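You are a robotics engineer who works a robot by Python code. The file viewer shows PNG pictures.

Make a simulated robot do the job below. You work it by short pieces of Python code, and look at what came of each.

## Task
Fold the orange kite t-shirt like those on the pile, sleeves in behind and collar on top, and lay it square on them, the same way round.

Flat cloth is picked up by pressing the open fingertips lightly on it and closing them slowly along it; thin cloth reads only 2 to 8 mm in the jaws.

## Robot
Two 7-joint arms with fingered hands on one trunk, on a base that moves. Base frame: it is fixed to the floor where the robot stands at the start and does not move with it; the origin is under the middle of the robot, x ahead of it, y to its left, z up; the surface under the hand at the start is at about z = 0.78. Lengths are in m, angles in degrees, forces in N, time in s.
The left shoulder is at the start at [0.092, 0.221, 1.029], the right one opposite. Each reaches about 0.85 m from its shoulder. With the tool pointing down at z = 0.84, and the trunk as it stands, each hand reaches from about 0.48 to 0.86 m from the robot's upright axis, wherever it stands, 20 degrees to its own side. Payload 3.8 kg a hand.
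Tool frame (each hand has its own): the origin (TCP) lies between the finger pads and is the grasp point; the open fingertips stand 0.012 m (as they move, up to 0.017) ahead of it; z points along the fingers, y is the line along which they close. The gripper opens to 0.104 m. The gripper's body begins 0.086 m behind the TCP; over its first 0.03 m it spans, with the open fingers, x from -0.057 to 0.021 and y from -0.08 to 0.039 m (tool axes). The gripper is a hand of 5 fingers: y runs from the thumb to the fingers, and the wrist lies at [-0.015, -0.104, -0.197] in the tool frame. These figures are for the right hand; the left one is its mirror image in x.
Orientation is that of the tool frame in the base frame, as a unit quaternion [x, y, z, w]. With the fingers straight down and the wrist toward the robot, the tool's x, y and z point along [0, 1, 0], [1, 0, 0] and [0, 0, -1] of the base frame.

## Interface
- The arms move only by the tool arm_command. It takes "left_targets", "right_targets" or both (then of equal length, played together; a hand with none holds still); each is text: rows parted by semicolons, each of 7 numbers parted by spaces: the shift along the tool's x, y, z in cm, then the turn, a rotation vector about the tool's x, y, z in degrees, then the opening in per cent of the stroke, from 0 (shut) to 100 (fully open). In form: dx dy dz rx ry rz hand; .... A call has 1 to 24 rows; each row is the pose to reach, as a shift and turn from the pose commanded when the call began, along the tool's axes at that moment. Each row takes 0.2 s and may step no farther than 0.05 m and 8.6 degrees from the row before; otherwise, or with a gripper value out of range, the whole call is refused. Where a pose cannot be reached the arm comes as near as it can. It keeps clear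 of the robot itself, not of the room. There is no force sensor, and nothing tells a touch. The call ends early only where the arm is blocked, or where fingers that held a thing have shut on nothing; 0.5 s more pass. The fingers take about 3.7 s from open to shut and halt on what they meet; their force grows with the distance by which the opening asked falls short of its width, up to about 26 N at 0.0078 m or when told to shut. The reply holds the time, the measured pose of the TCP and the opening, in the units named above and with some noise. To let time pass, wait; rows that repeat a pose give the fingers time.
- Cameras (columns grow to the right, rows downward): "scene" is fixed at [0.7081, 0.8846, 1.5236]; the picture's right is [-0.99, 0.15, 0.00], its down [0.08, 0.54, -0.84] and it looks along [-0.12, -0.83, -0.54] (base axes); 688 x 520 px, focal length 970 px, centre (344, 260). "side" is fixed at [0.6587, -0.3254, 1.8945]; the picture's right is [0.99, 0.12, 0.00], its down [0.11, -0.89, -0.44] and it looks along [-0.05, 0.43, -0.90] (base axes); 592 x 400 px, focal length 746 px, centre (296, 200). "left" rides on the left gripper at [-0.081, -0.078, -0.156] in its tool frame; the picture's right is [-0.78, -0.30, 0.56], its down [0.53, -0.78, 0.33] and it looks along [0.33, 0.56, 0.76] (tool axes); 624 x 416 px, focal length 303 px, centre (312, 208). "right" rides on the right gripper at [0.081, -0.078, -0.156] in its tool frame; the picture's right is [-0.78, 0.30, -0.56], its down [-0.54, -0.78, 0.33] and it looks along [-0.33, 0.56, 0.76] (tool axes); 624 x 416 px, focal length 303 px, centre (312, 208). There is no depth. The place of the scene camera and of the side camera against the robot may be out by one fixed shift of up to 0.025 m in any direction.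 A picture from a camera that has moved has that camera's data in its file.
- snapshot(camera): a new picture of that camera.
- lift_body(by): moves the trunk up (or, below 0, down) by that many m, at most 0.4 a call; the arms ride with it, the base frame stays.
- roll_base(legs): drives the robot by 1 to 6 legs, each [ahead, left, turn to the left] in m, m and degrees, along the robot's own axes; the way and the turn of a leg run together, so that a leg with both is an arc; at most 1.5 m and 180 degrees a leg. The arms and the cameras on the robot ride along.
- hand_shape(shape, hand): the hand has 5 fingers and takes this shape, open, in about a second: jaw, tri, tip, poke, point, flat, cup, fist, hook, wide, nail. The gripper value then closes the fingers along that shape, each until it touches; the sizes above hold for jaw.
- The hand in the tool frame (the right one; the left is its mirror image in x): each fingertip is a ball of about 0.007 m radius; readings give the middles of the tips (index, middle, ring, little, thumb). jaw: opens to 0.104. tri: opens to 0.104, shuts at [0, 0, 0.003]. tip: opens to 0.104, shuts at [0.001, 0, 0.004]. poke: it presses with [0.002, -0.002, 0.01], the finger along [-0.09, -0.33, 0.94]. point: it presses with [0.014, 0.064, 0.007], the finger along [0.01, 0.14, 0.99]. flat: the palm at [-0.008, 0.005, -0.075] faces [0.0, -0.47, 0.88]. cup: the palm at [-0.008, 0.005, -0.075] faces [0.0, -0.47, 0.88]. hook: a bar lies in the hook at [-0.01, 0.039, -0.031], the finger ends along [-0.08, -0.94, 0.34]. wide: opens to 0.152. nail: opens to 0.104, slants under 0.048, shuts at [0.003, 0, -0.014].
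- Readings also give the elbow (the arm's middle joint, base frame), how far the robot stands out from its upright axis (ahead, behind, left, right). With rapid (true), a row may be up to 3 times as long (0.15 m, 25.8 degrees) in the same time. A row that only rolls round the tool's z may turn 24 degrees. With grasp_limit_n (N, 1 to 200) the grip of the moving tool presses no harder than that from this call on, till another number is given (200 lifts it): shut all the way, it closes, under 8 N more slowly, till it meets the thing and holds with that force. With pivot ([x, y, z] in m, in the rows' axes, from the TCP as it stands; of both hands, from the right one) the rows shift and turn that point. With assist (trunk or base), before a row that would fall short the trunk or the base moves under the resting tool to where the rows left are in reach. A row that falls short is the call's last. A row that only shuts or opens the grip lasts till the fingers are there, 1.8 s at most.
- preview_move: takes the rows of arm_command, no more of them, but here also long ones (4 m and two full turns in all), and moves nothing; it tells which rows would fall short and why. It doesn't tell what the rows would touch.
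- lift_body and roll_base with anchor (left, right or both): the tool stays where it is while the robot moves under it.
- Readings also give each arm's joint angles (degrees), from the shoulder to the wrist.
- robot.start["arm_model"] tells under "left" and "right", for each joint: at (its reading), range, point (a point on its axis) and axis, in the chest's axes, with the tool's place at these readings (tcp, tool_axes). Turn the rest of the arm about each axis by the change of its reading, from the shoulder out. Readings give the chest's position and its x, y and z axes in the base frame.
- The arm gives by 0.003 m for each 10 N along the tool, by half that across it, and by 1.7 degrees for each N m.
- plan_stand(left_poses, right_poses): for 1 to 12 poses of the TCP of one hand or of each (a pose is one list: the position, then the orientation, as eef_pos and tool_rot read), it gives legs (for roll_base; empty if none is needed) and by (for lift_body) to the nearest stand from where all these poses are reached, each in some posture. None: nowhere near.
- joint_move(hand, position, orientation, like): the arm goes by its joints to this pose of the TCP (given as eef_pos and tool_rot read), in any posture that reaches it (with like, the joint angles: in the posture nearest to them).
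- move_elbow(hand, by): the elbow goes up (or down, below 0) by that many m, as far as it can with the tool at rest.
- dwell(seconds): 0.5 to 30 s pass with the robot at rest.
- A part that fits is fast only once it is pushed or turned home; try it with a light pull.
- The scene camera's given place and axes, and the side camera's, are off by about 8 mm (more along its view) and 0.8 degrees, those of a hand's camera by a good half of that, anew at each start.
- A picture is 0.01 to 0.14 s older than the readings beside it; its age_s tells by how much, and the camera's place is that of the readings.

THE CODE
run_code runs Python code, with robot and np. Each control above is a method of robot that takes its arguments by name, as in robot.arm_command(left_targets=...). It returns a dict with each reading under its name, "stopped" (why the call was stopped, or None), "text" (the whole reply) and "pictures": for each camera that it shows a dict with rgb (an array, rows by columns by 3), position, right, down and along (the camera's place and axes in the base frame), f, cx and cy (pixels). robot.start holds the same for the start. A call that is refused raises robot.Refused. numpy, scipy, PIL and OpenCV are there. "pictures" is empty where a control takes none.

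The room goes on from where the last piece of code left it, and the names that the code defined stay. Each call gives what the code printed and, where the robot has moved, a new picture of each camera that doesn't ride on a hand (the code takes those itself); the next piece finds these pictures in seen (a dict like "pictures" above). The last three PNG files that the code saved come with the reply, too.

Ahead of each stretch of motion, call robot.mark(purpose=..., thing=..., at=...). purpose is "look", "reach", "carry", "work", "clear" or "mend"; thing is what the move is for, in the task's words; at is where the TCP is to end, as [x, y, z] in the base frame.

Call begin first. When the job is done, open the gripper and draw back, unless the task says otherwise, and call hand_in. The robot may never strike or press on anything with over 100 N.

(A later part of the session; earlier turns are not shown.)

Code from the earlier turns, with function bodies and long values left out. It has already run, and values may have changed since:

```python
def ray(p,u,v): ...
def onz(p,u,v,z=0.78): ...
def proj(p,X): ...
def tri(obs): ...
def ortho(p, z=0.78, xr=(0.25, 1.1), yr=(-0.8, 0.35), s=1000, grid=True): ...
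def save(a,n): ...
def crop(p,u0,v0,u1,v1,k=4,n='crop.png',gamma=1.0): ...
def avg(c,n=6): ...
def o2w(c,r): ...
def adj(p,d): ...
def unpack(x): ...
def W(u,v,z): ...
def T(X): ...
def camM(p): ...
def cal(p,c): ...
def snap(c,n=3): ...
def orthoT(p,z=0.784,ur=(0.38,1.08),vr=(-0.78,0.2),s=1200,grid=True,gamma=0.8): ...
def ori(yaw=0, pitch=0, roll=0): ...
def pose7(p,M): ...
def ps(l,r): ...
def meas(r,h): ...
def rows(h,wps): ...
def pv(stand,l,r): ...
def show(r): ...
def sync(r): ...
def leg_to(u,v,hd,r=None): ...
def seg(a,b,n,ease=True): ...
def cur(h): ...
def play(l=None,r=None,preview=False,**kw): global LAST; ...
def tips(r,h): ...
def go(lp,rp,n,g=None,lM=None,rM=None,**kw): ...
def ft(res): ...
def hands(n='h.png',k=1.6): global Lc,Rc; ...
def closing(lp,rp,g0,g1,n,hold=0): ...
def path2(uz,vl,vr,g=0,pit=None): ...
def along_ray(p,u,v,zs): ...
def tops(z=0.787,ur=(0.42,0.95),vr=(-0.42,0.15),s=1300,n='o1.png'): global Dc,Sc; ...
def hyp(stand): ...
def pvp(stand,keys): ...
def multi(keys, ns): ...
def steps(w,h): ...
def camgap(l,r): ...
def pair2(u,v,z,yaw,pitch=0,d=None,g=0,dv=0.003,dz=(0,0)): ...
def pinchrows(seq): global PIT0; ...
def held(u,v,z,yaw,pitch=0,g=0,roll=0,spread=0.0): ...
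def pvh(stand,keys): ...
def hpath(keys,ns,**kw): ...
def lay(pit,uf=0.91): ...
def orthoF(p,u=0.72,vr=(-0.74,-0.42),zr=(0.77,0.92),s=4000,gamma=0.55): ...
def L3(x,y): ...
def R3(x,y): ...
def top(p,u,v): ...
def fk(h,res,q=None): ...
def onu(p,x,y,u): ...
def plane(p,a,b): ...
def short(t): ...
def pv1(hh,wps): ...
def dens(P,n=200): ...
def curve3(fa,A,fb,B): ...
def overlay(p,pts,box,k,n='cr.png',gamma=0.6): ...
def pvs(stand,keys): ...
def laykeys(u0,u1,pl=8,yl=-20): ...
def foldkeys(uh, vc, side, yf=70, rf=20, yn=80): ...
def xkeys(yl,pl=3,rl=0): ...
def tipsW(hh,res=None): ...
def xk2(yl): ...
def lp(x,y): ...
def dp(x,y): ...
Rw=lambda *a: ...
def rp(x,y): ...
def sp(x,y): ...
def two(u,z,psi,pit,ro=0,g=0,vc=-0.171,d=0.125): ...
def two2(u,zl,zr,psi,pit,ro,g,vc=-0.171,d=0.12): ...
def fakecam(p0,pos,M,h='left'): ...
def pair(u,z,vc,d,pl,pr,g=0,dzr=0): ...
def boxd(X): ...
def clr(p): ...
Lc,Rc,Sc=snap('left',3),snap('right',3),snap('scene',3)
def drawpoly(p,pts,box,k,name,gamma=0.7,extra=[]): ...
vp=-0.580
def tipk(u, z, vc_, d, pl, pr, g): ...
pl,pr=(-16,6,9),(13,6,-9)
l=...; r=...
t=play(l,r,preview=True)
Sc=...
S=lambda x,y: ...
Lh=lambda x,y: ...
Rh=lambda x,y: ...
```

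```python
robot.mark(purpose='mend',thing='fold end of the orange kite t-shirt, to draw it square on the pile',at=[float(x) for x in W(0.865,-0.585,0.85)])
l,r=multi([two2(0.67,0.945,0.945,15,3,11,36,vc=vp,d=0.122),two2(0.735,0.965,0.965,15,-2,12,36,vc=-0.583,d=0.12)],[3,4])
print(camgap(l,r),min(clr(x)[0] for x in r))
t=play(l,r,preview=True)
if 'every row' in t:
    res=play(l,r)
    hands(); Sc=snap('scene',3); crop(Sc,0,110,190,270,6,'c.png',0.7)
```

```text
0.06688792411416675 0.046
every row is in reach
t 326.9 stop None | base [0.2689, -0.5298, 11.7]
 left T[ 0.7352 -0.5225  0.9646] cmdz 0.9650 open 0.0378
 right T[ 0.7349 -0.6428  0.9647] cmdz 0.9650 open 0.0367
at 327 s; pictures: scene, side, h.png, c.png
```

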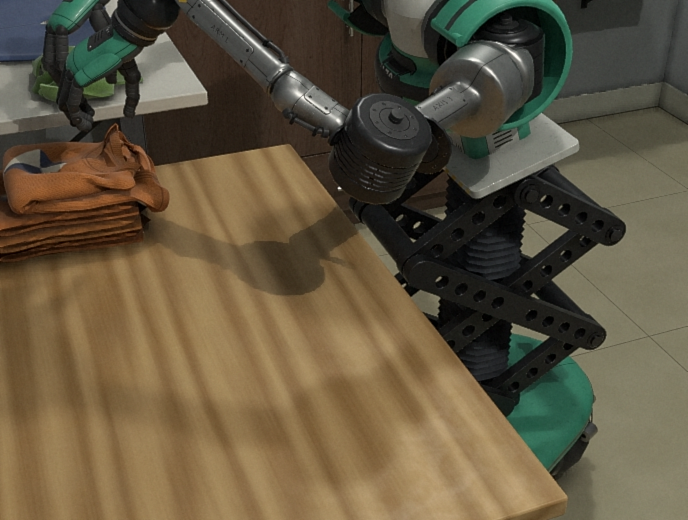

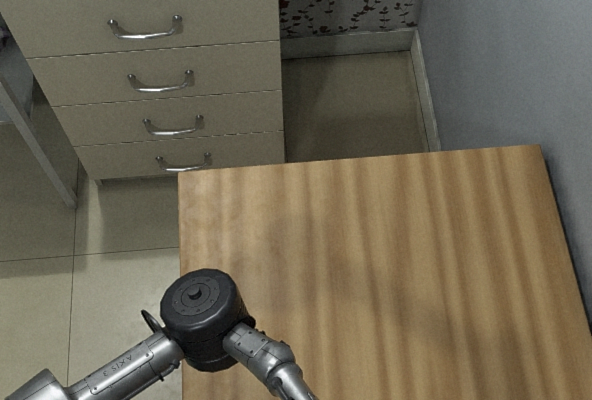

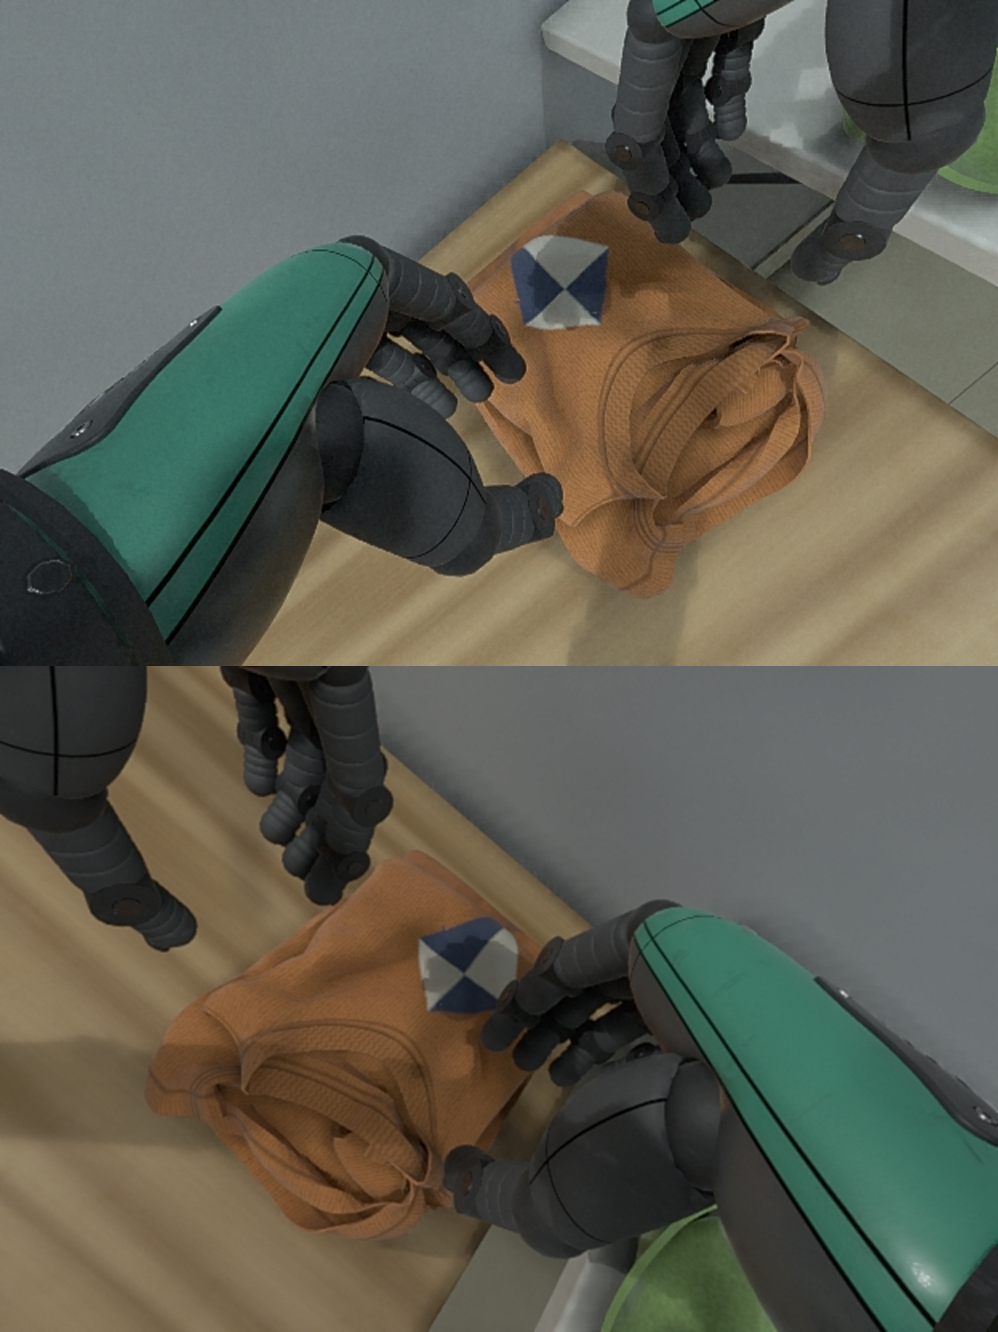

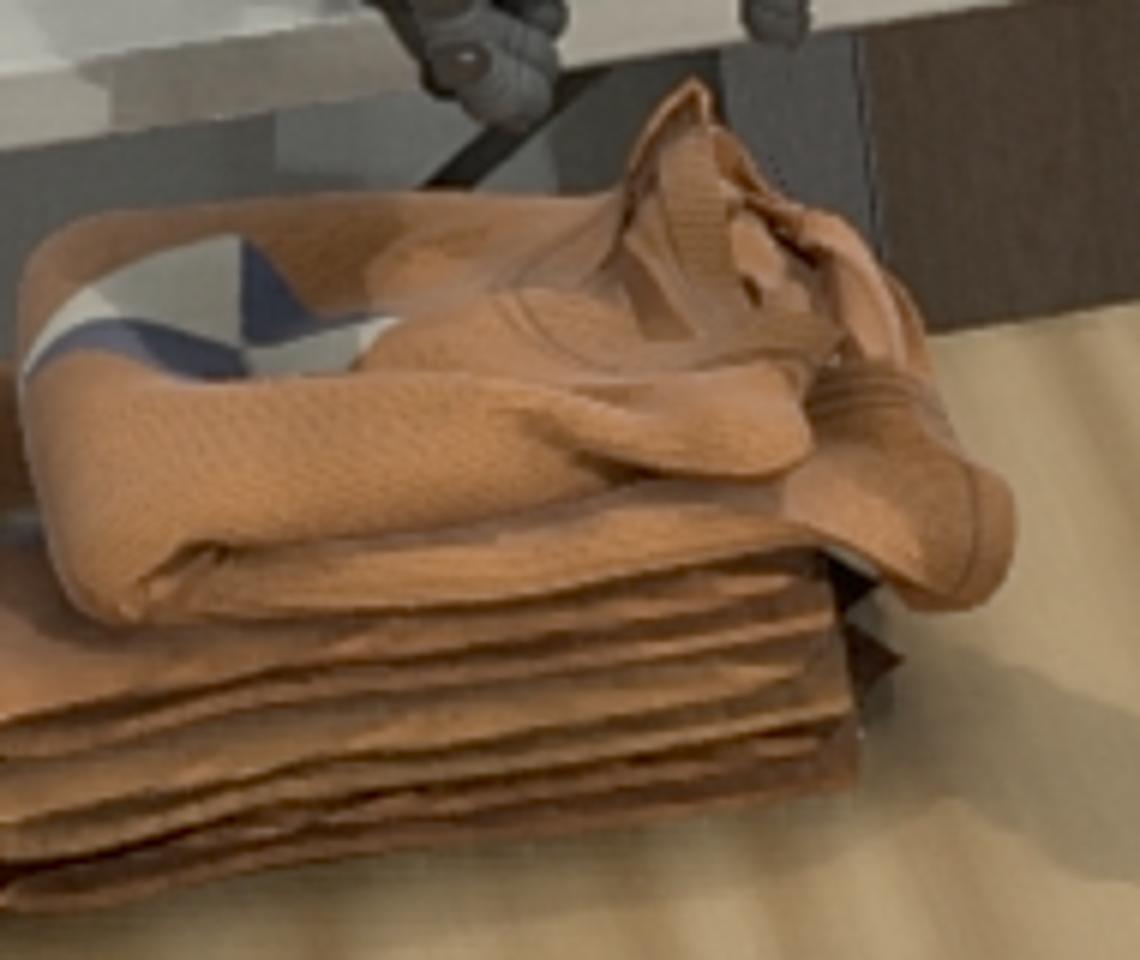

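```python
Lc,Rc=snap('left',4),snap('right',4)
L1,R1=Lc,Rc
crop(Lc,350,170,530,385,5,'a.png',0.7); crop(Rc,80,190,310,370,5,'b.png',0.55)
g_=lambda a:(255*(a/255.)**0.7).astype(np.uint8)
save(np.hstack([g_(orthoT(Lc,0.855,(0.64,0.96),(-0.72,-0.44),2400)),g_(orthoT(Rc,0.855,(0.64,0.96),(-0.72,-0.44),2400))]),'o1.png')
```

```text
at 327 s; pictures: a.png, b.png, o1.png
```

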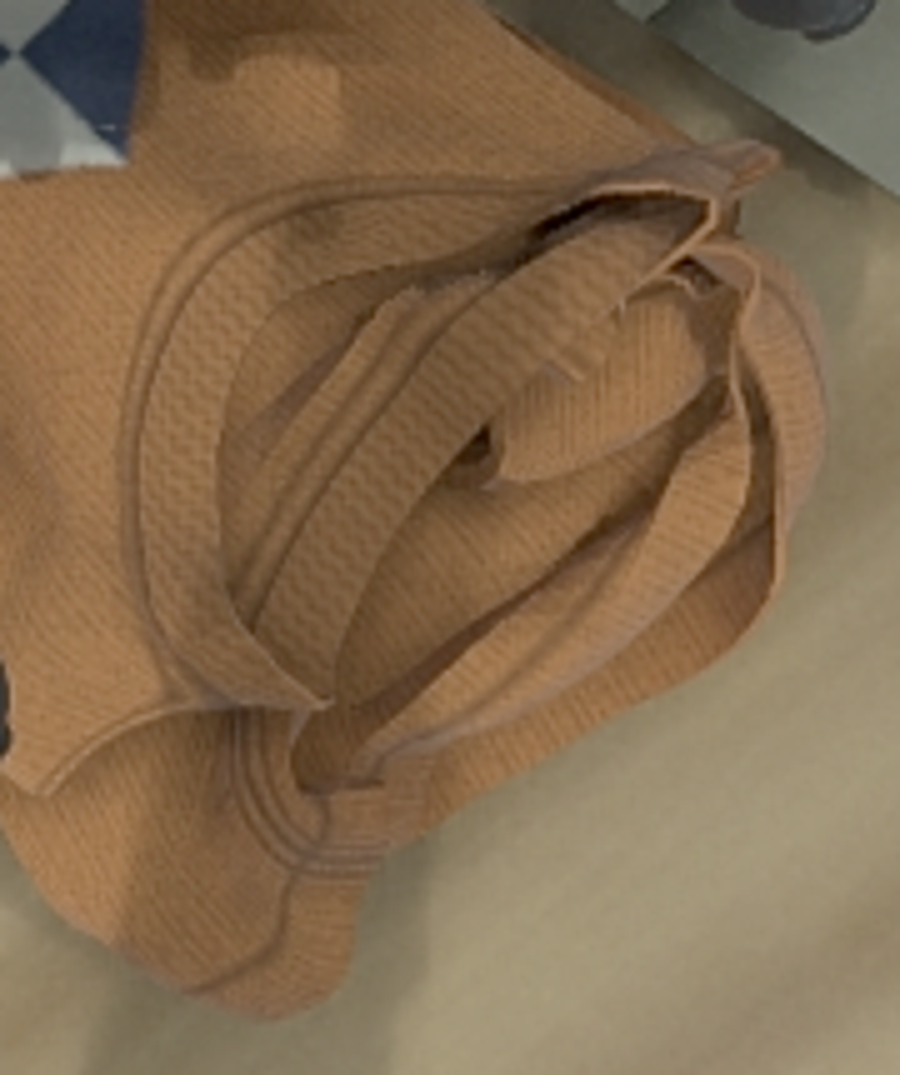

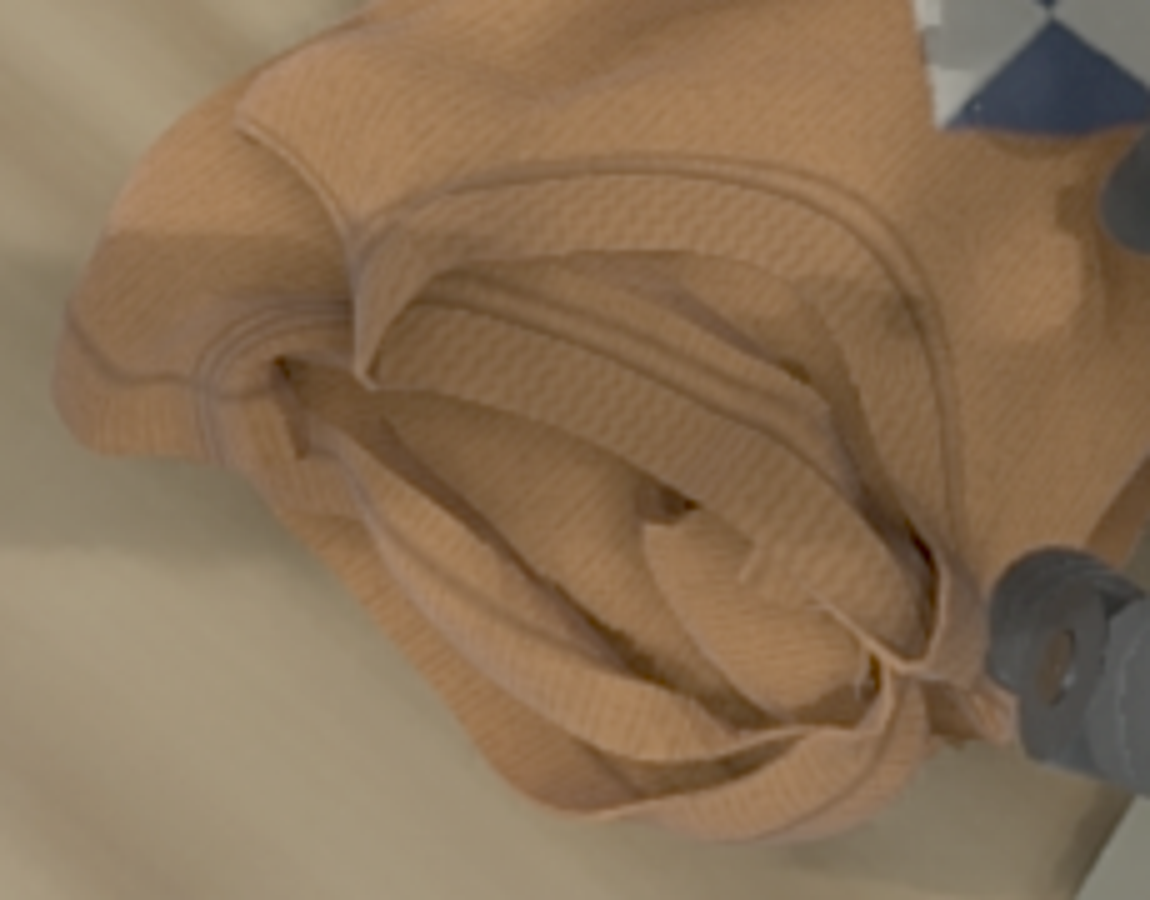

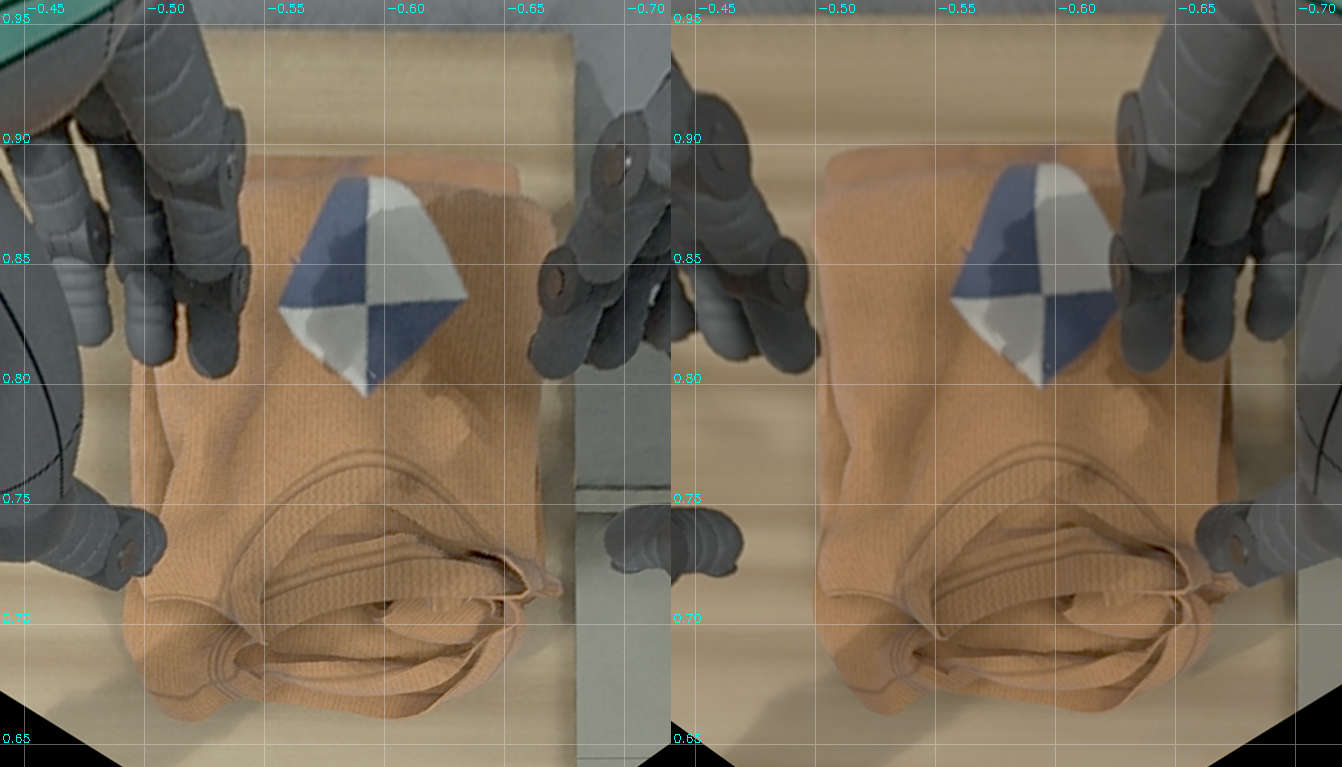

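```python
vf=-0.584
k=two2(0.8735,0.8535,0.8535,15,-3,12,34,vc=vf,d=0.116)
for p,M,g in k:
    s=1 if p is k[0][0] else -1
    y=0.007+0.052*g/100
    print([np.round(T(p+M@np.array(t_)),4) for t_ in ([-0.006*s,y,0.004],[0.011*s,y,0.004],[0.028*s,y,0],[0,-y-0.001,0.003])])
l,r=multi([two2(0.82,0.945,0.945,15,-2,12,35,vc=vf,d=0.118),two2(0.8735,0.895,0.895,15,-3,12,34,vc=vf,d=0.116),k],[4,4,5])
print(camgap(l,r),min(clr(x)[0] for x in r))
t=play(l,r,preview=True)
```

```text
[array([ 0.8954, -0.5388,  0.8495]), array([ 0.8996, -0.5227,  0.846 ]), array([ 0.9041, -0.5058,  0.8464]), array([ 0.8484, -0.5199,  0.8519])]
[array([ 0.8954, -0.6292,  0.8495]), array([ 0.8996, -0.6453,  0.846 ]), array([ 0.9041, -0.6622,  0.8464]), array([ 0.8484, -0.6481,  0.8519])]
0.061327932287001855 0.026
every row is in reach
at 327 s; pictures: scene, side
```

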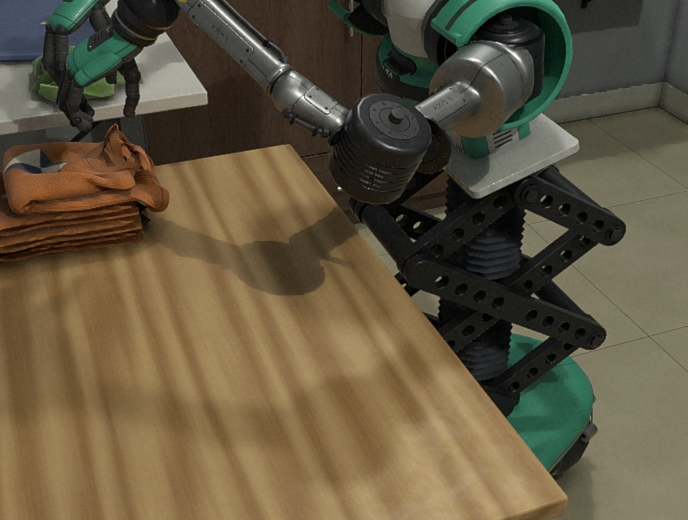

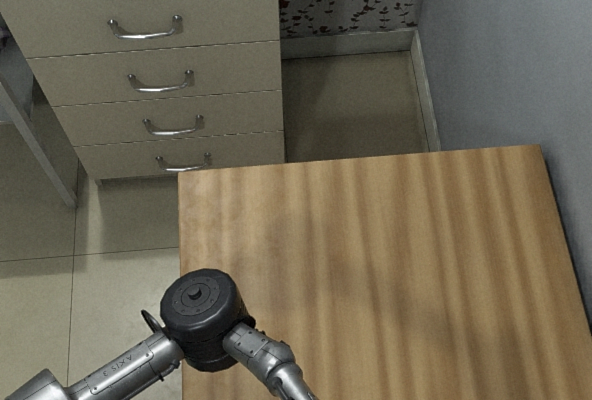

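```python
res=play(l,r); ft(res)
hands(); Sc=snap('scene',3); crop(Sc,0,110,190,270,6,'c.png',0.7)
```

```text
t 329.8 stop None | base [0.2689, -0.5298, 11.7]
 left T[ 0.873  -0.5253  0.8557] cmdz 0.8535 open 0.0360
 right T[ 0.873  -0.6418  0.8567] cmdz 0.8535 open 0.0360
left [[-0.0062, 0.0245, 0.0039], [0.0112, 0.0252, 0.0043], [0.0281, 0.0247, -0.0003], [0.0419, 0.0285, -0.0116], [-0.0003, -0.0242, 0.0031]] tipz [0.8519 0.8479 0.8489 0.8569 0.854 ]
right [[0.0059, 0.0247, 0.0046], [-0.0104, 0.0248, 0.0038], [-0.028, 0.0253, -0.0006], [-0.0422, 0.028, -0.0126], [0.001, -0.0265, 0.0027]] tipz [0.8523 0.8497 0.8503 0.859  0.8555]
at 330 s; pictures: scene, side, h.png, c.png
```

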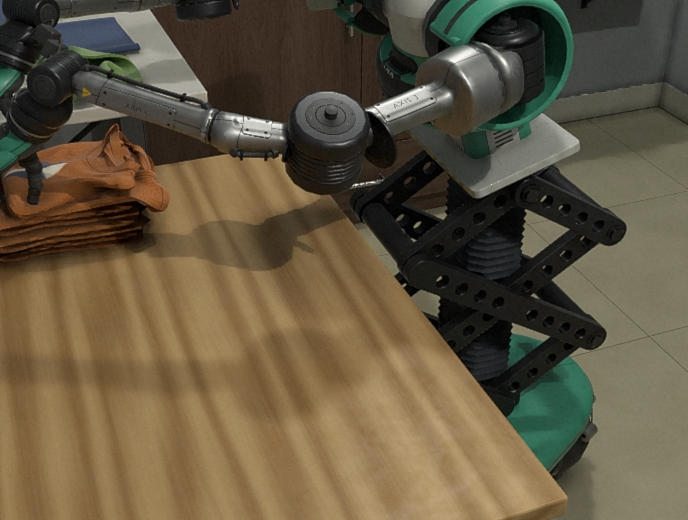

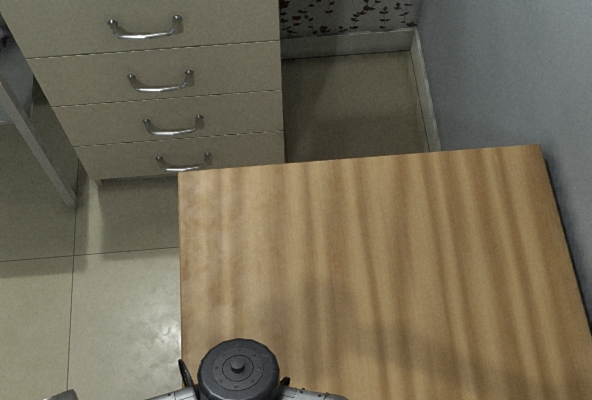

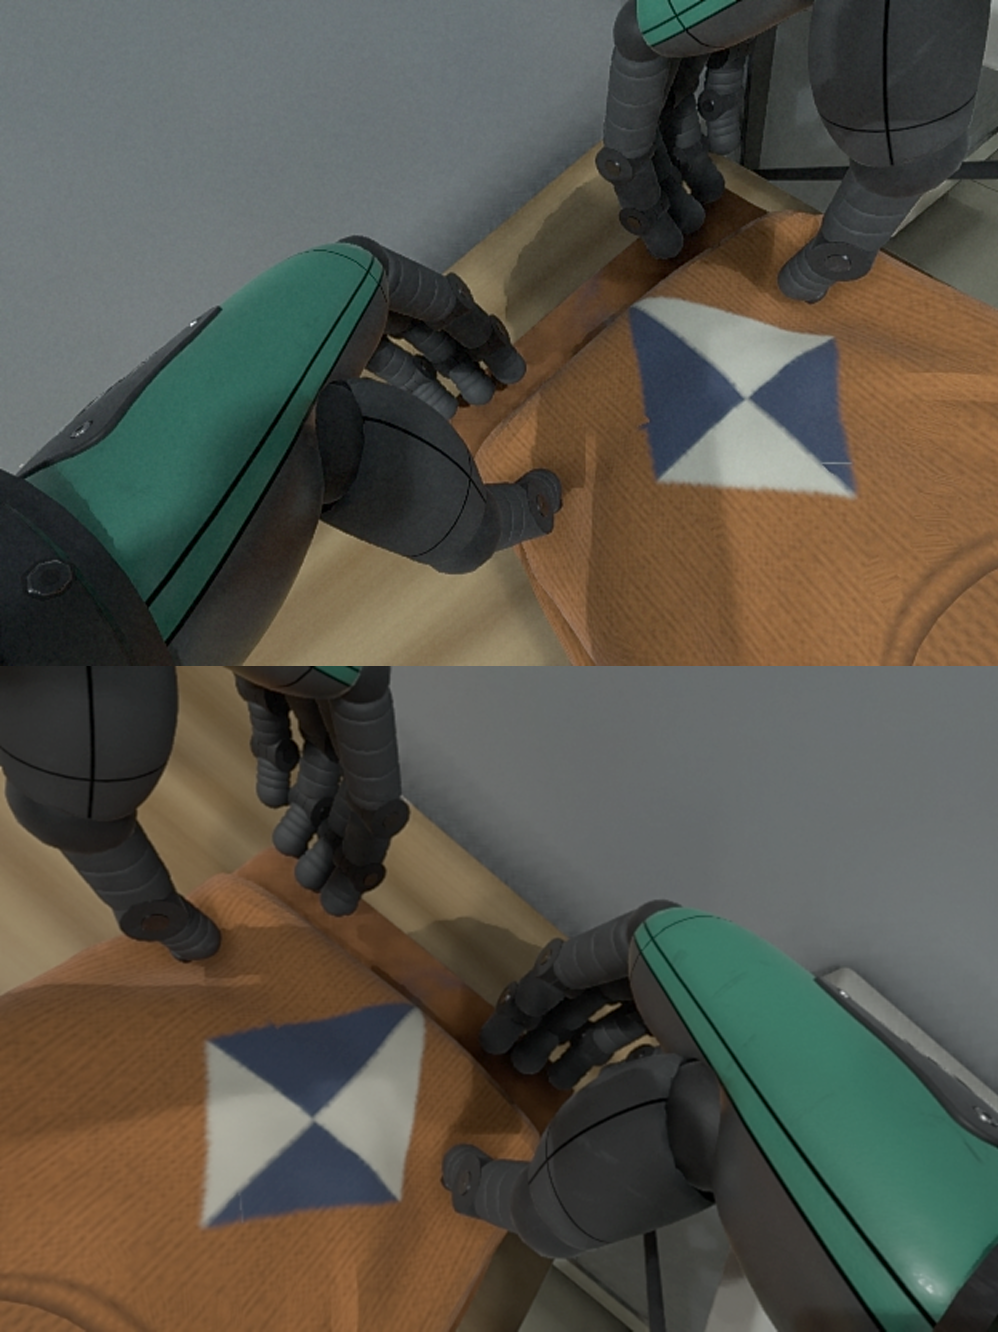

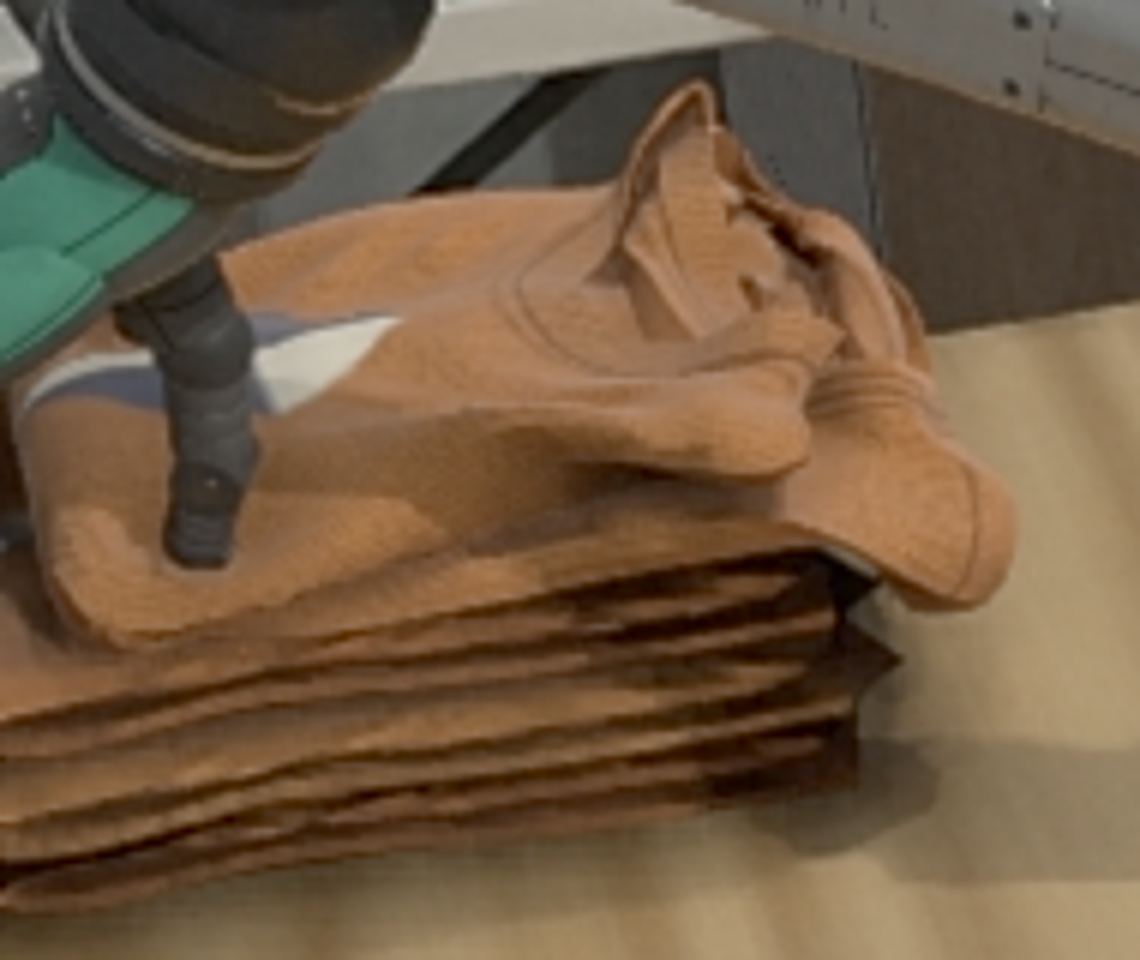

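```python
k=two2(0.8585,0.8572,0.8585,15,-1,12,0,vc=vf,d=0.122)
k0=two2(0.8735,0.8568,0.858,15,-3,12,34,vc=vf,d=0.116)
l=[k0[0]]+seg(k0[0],k[0],10)+[k[0]]*2; r=[k0[1]]+seg(k0[1],k[1],10)+[k[1]]*2
print(camgap(l,r),min(clr(x)[0] for x in r))
t=play(l,r,preview=True)
if 'every row' in t:
    res=play(l,r,grasp_limit_n=10); ft(res)
    hands(); Sc=snap('scene',3); crop(Sc,0,110,190,270,6,'c.png',0.7)
```

```text
0.061339671327771926 0.025
every row is in reach
t 333.1 stop None | base [0.2689, -0.5298, 11.7]
 left T[ 0.8585 -0.5226  0.8578] cmdz 0.8572 open 0.0059
 right T[ 0.8584 -0.6449  0.8594] cmdz 0.8585 open 0.0049
left [[-0.0071, 0.009, 0.0038], [0.0107, 0.009, 0.004], [0.0287, 0.0035, 0.0001], [0.0435, 0.0057, -0.0119], [-0.0012, -0.008, 0.0021]] tipz [0.8554 0.8514 0.8516 0.8602 0.8562]
right [[0.006, 0.0083, 0.0044], [-0.0114, 0.0093, 0.0044], [-0.028, 0.0047, 0.0009], [-0.0421, 0.0051, -0.0124], [0.0005, -0.009, 0.0021]] tipz [0.8562 0.8526 0.8527 0.8627 0.8576]
at 334 s; pictures: scene, side, h.png, c.png
```

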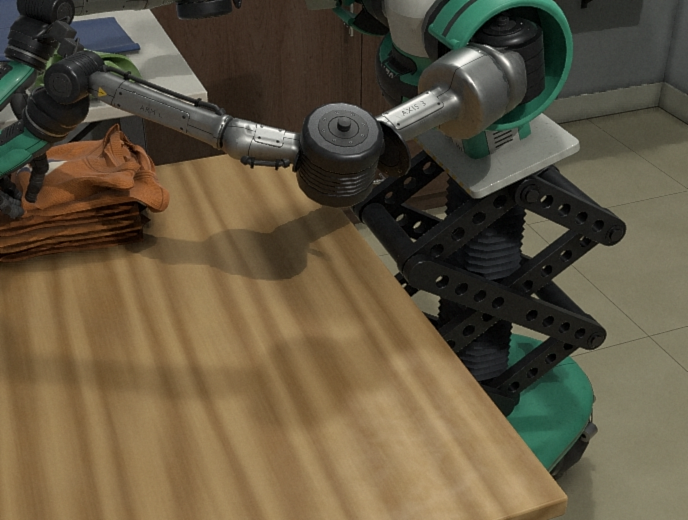

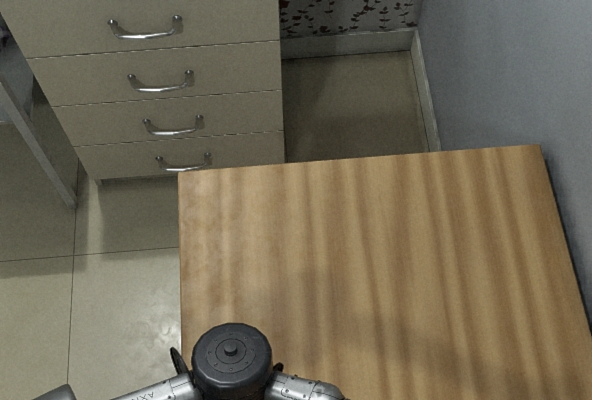

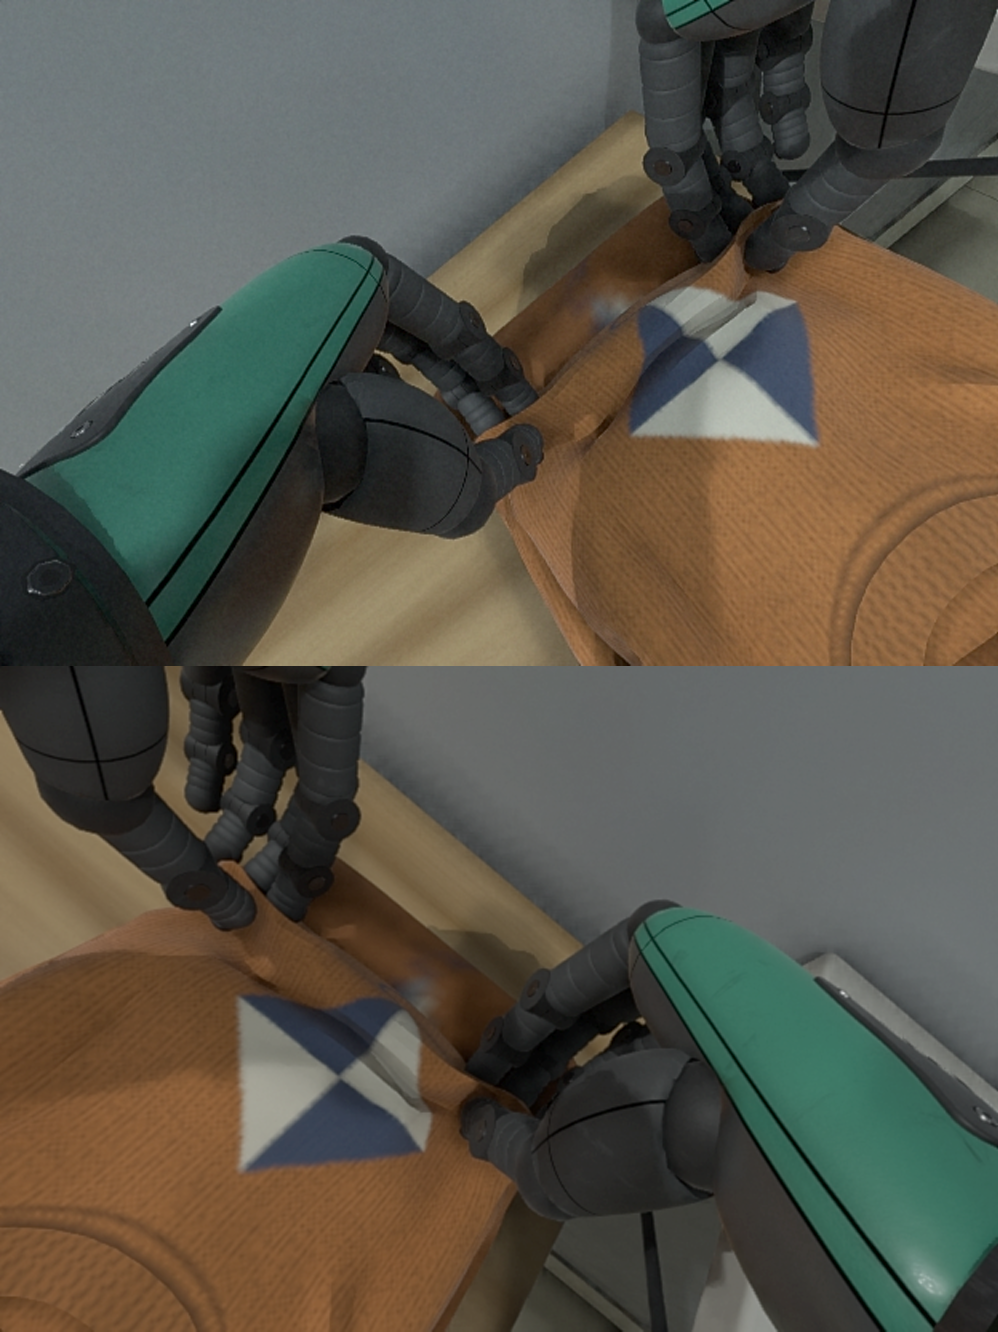

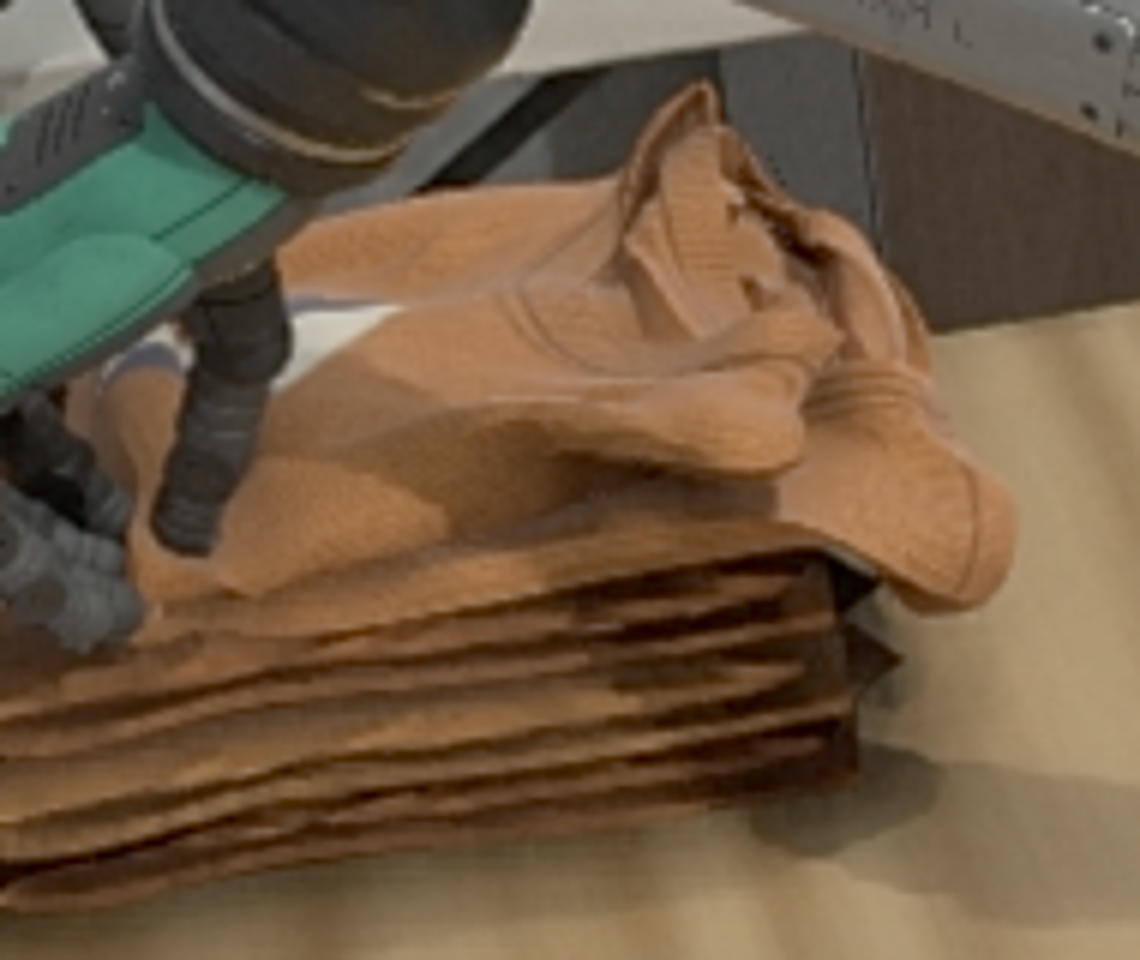

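```python
robot.mark(purpose='mend',thing='draw the orange kite t-shirt square on the pile',at=[float(x) for x in W(0.912,vf,0.865)])
l,r=multi([two2(0.868,0.866,0.867,14,4,11,0,vc=vf,d=0.122),two2(0.908,0.866,0.867,13,16,9,0,vc=vf,d=0.122)],[3,7])
print(camgap(l,r),min(clr(x)[0] for x in r))
t=play(l,r,preview=True)
if 'every row' in t:
    res=play(l,r)
    hands(); Sc=snap('scene',3); crop(Sc,0,110,190,270,6,'c.png',0.7)
```

```text
0.06807103962181932 0.024
every row is in reach
t 336.7 stop None | base [0.2689, -0.5298, 11.7]
 left T[ 0.9075 -0.5227  0.8662] cmdz 0.8660 open 0.0059
 right T[ 0.9075 -0.6448  0.867 ] cmdz 0.8670 open 0.0049
at 337 s; pictures: scene, side, h.png, c.png
```

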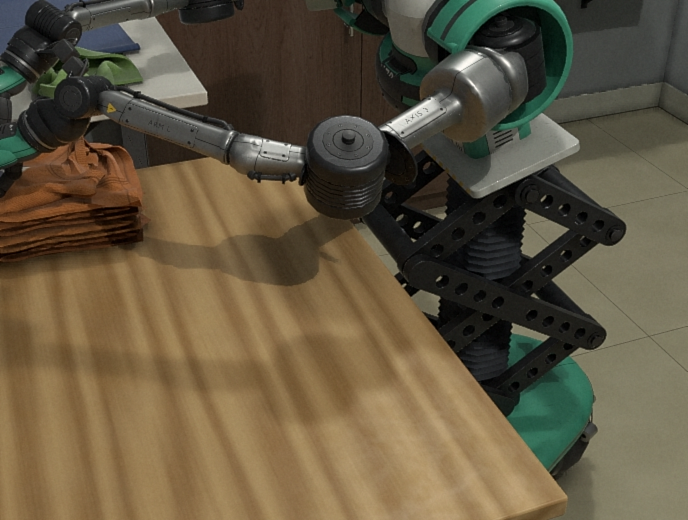

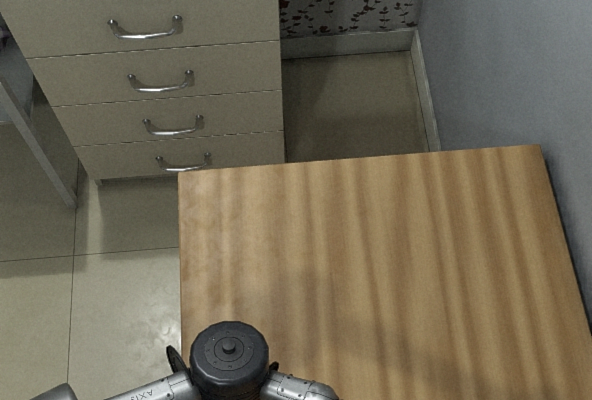

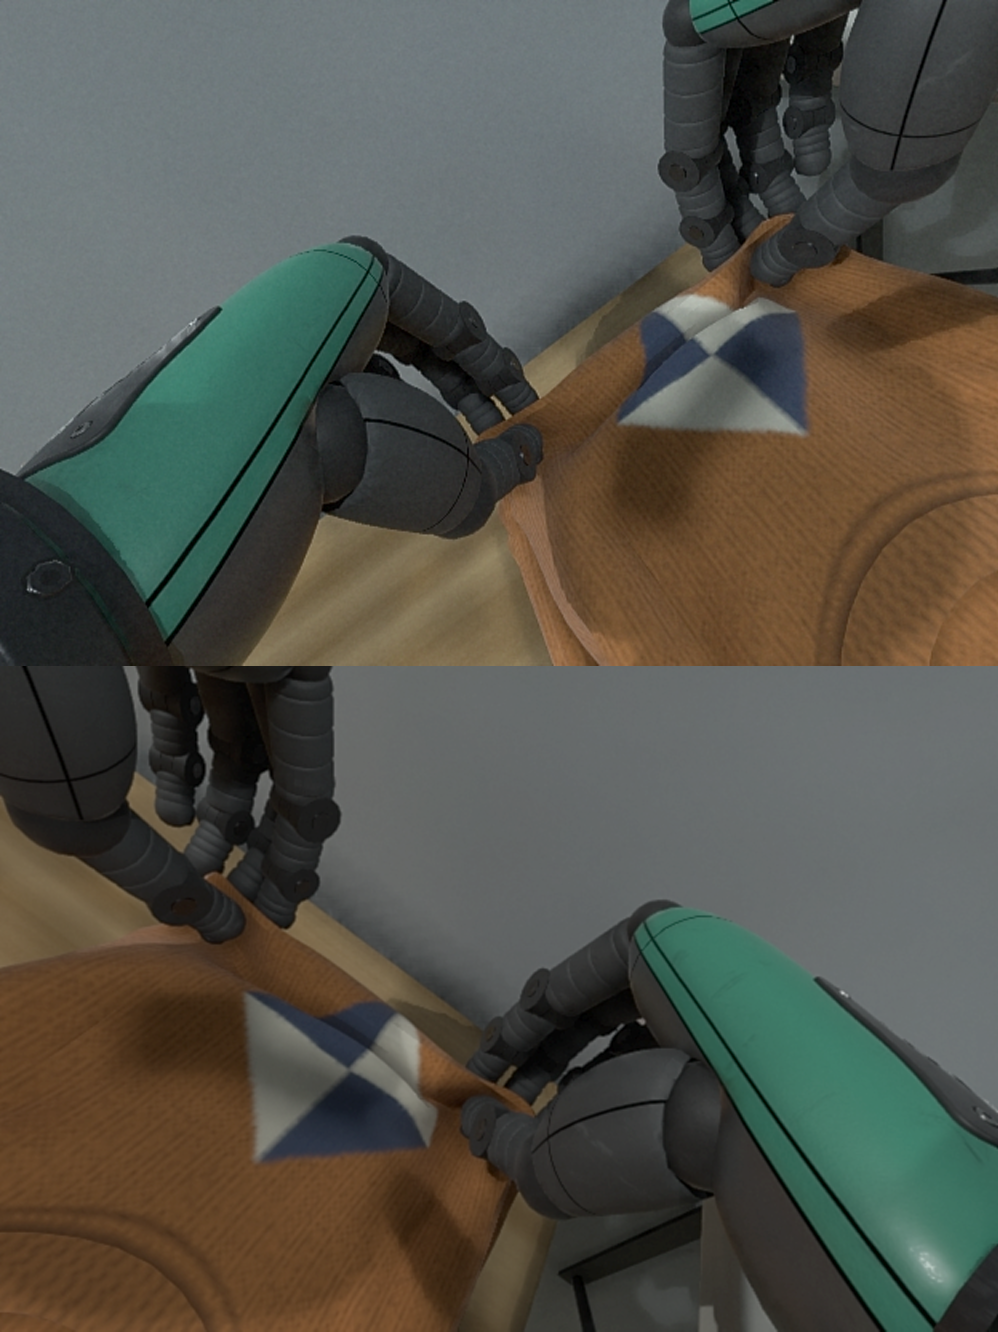

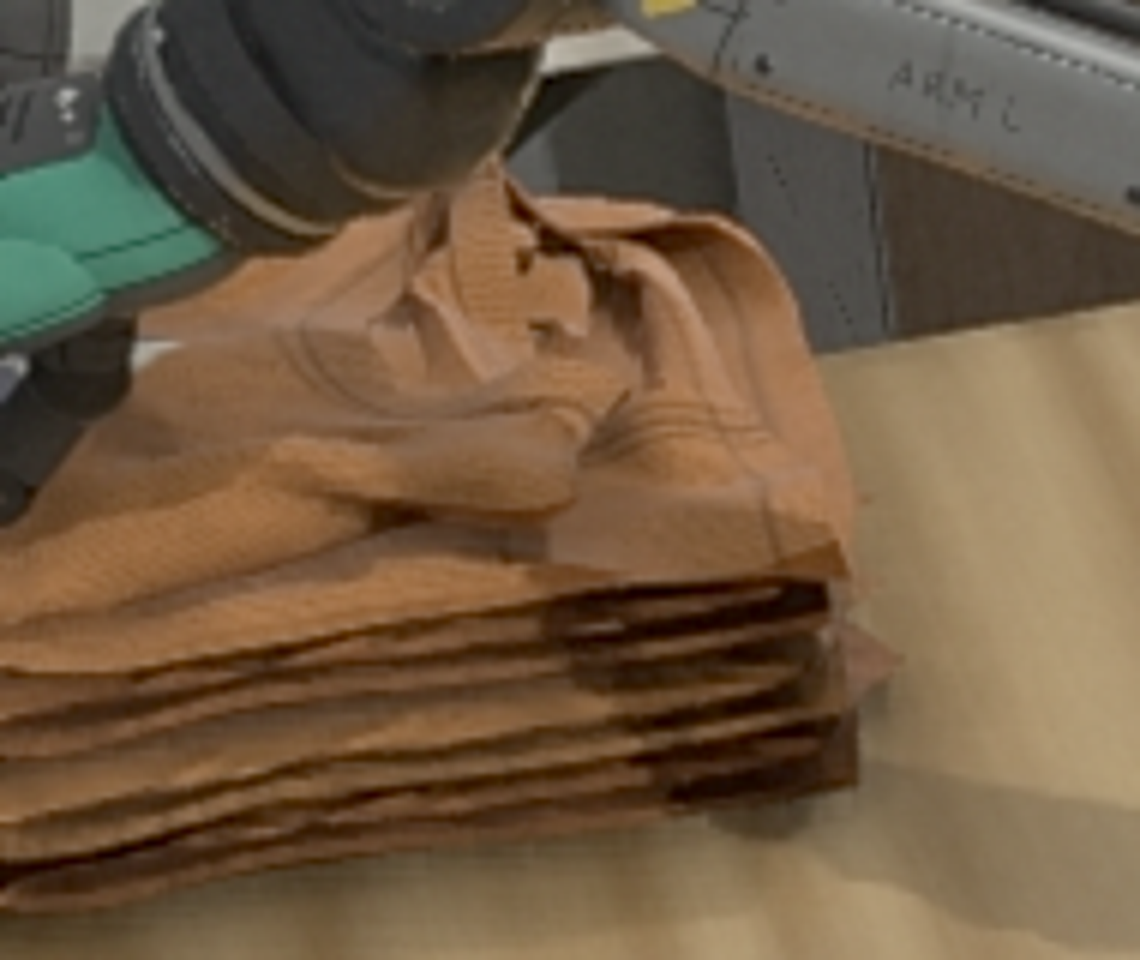

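```python
k1=two2(0.916,0.863,0.864,13,14,9,0,vc=vf,d=0.122)
k2=two2(0.924,0.864,0.865,13,10,9,24,vc=vf,d=0.120)
k3=two2(0.922,0.905,0.905,13,8,10,32,vc=vf,d=0.120)
k4=two2(0.84,0.955,0.955,14,2,11,34,vc=vf,d=0.120)
k5=two2(0.755,0.965,0.965,15,-1,12,34,vc=vf,d=0.120)
robot.mark(purpose='clear',thing='fold end of the orange kite t-shirt',at=[float(x) for x in W(0.755,vf,0.965)])
l,r=multi([k1,k2,k3,k4,k5],[3,6,4,5,5])
print(camgap(l,r),min(clr(x)[0] for x in r))
t=play(l,r,preview=True)
if 'every row' in t:
    res=play(l,r,grasp_limit_n=10)
    Lc,Rc=snap('left',4),snap('right',4); hands(); Sc=snap('scene',3); crop(Sc,0,110,190,270,6,'c.png',0.7)
    save(np.hstack([g_(orthoT(Lc,0.855,(0.66,0.98),(-0.72,-0.44),2400)),g_(orthoT(Rc,0.855,(0.66,0.98),(-0.72,-0.44),2400))]),'o1.png')
```

```text
0.059247046184415404 0.024
every row is in reach
t 342.6 stop None | base [0.2689, -0.5298, 11.7]
 left T[ 0.7552 -0.5234  0.965 ] cmdz 0.9650 open 0.0347
 right T[ 0.7542 -0.6436  0.9671] cmdz 0.9650 open 0.0347
at 343 s; pictures: scene, side, h.png, c.png, o1.png
```

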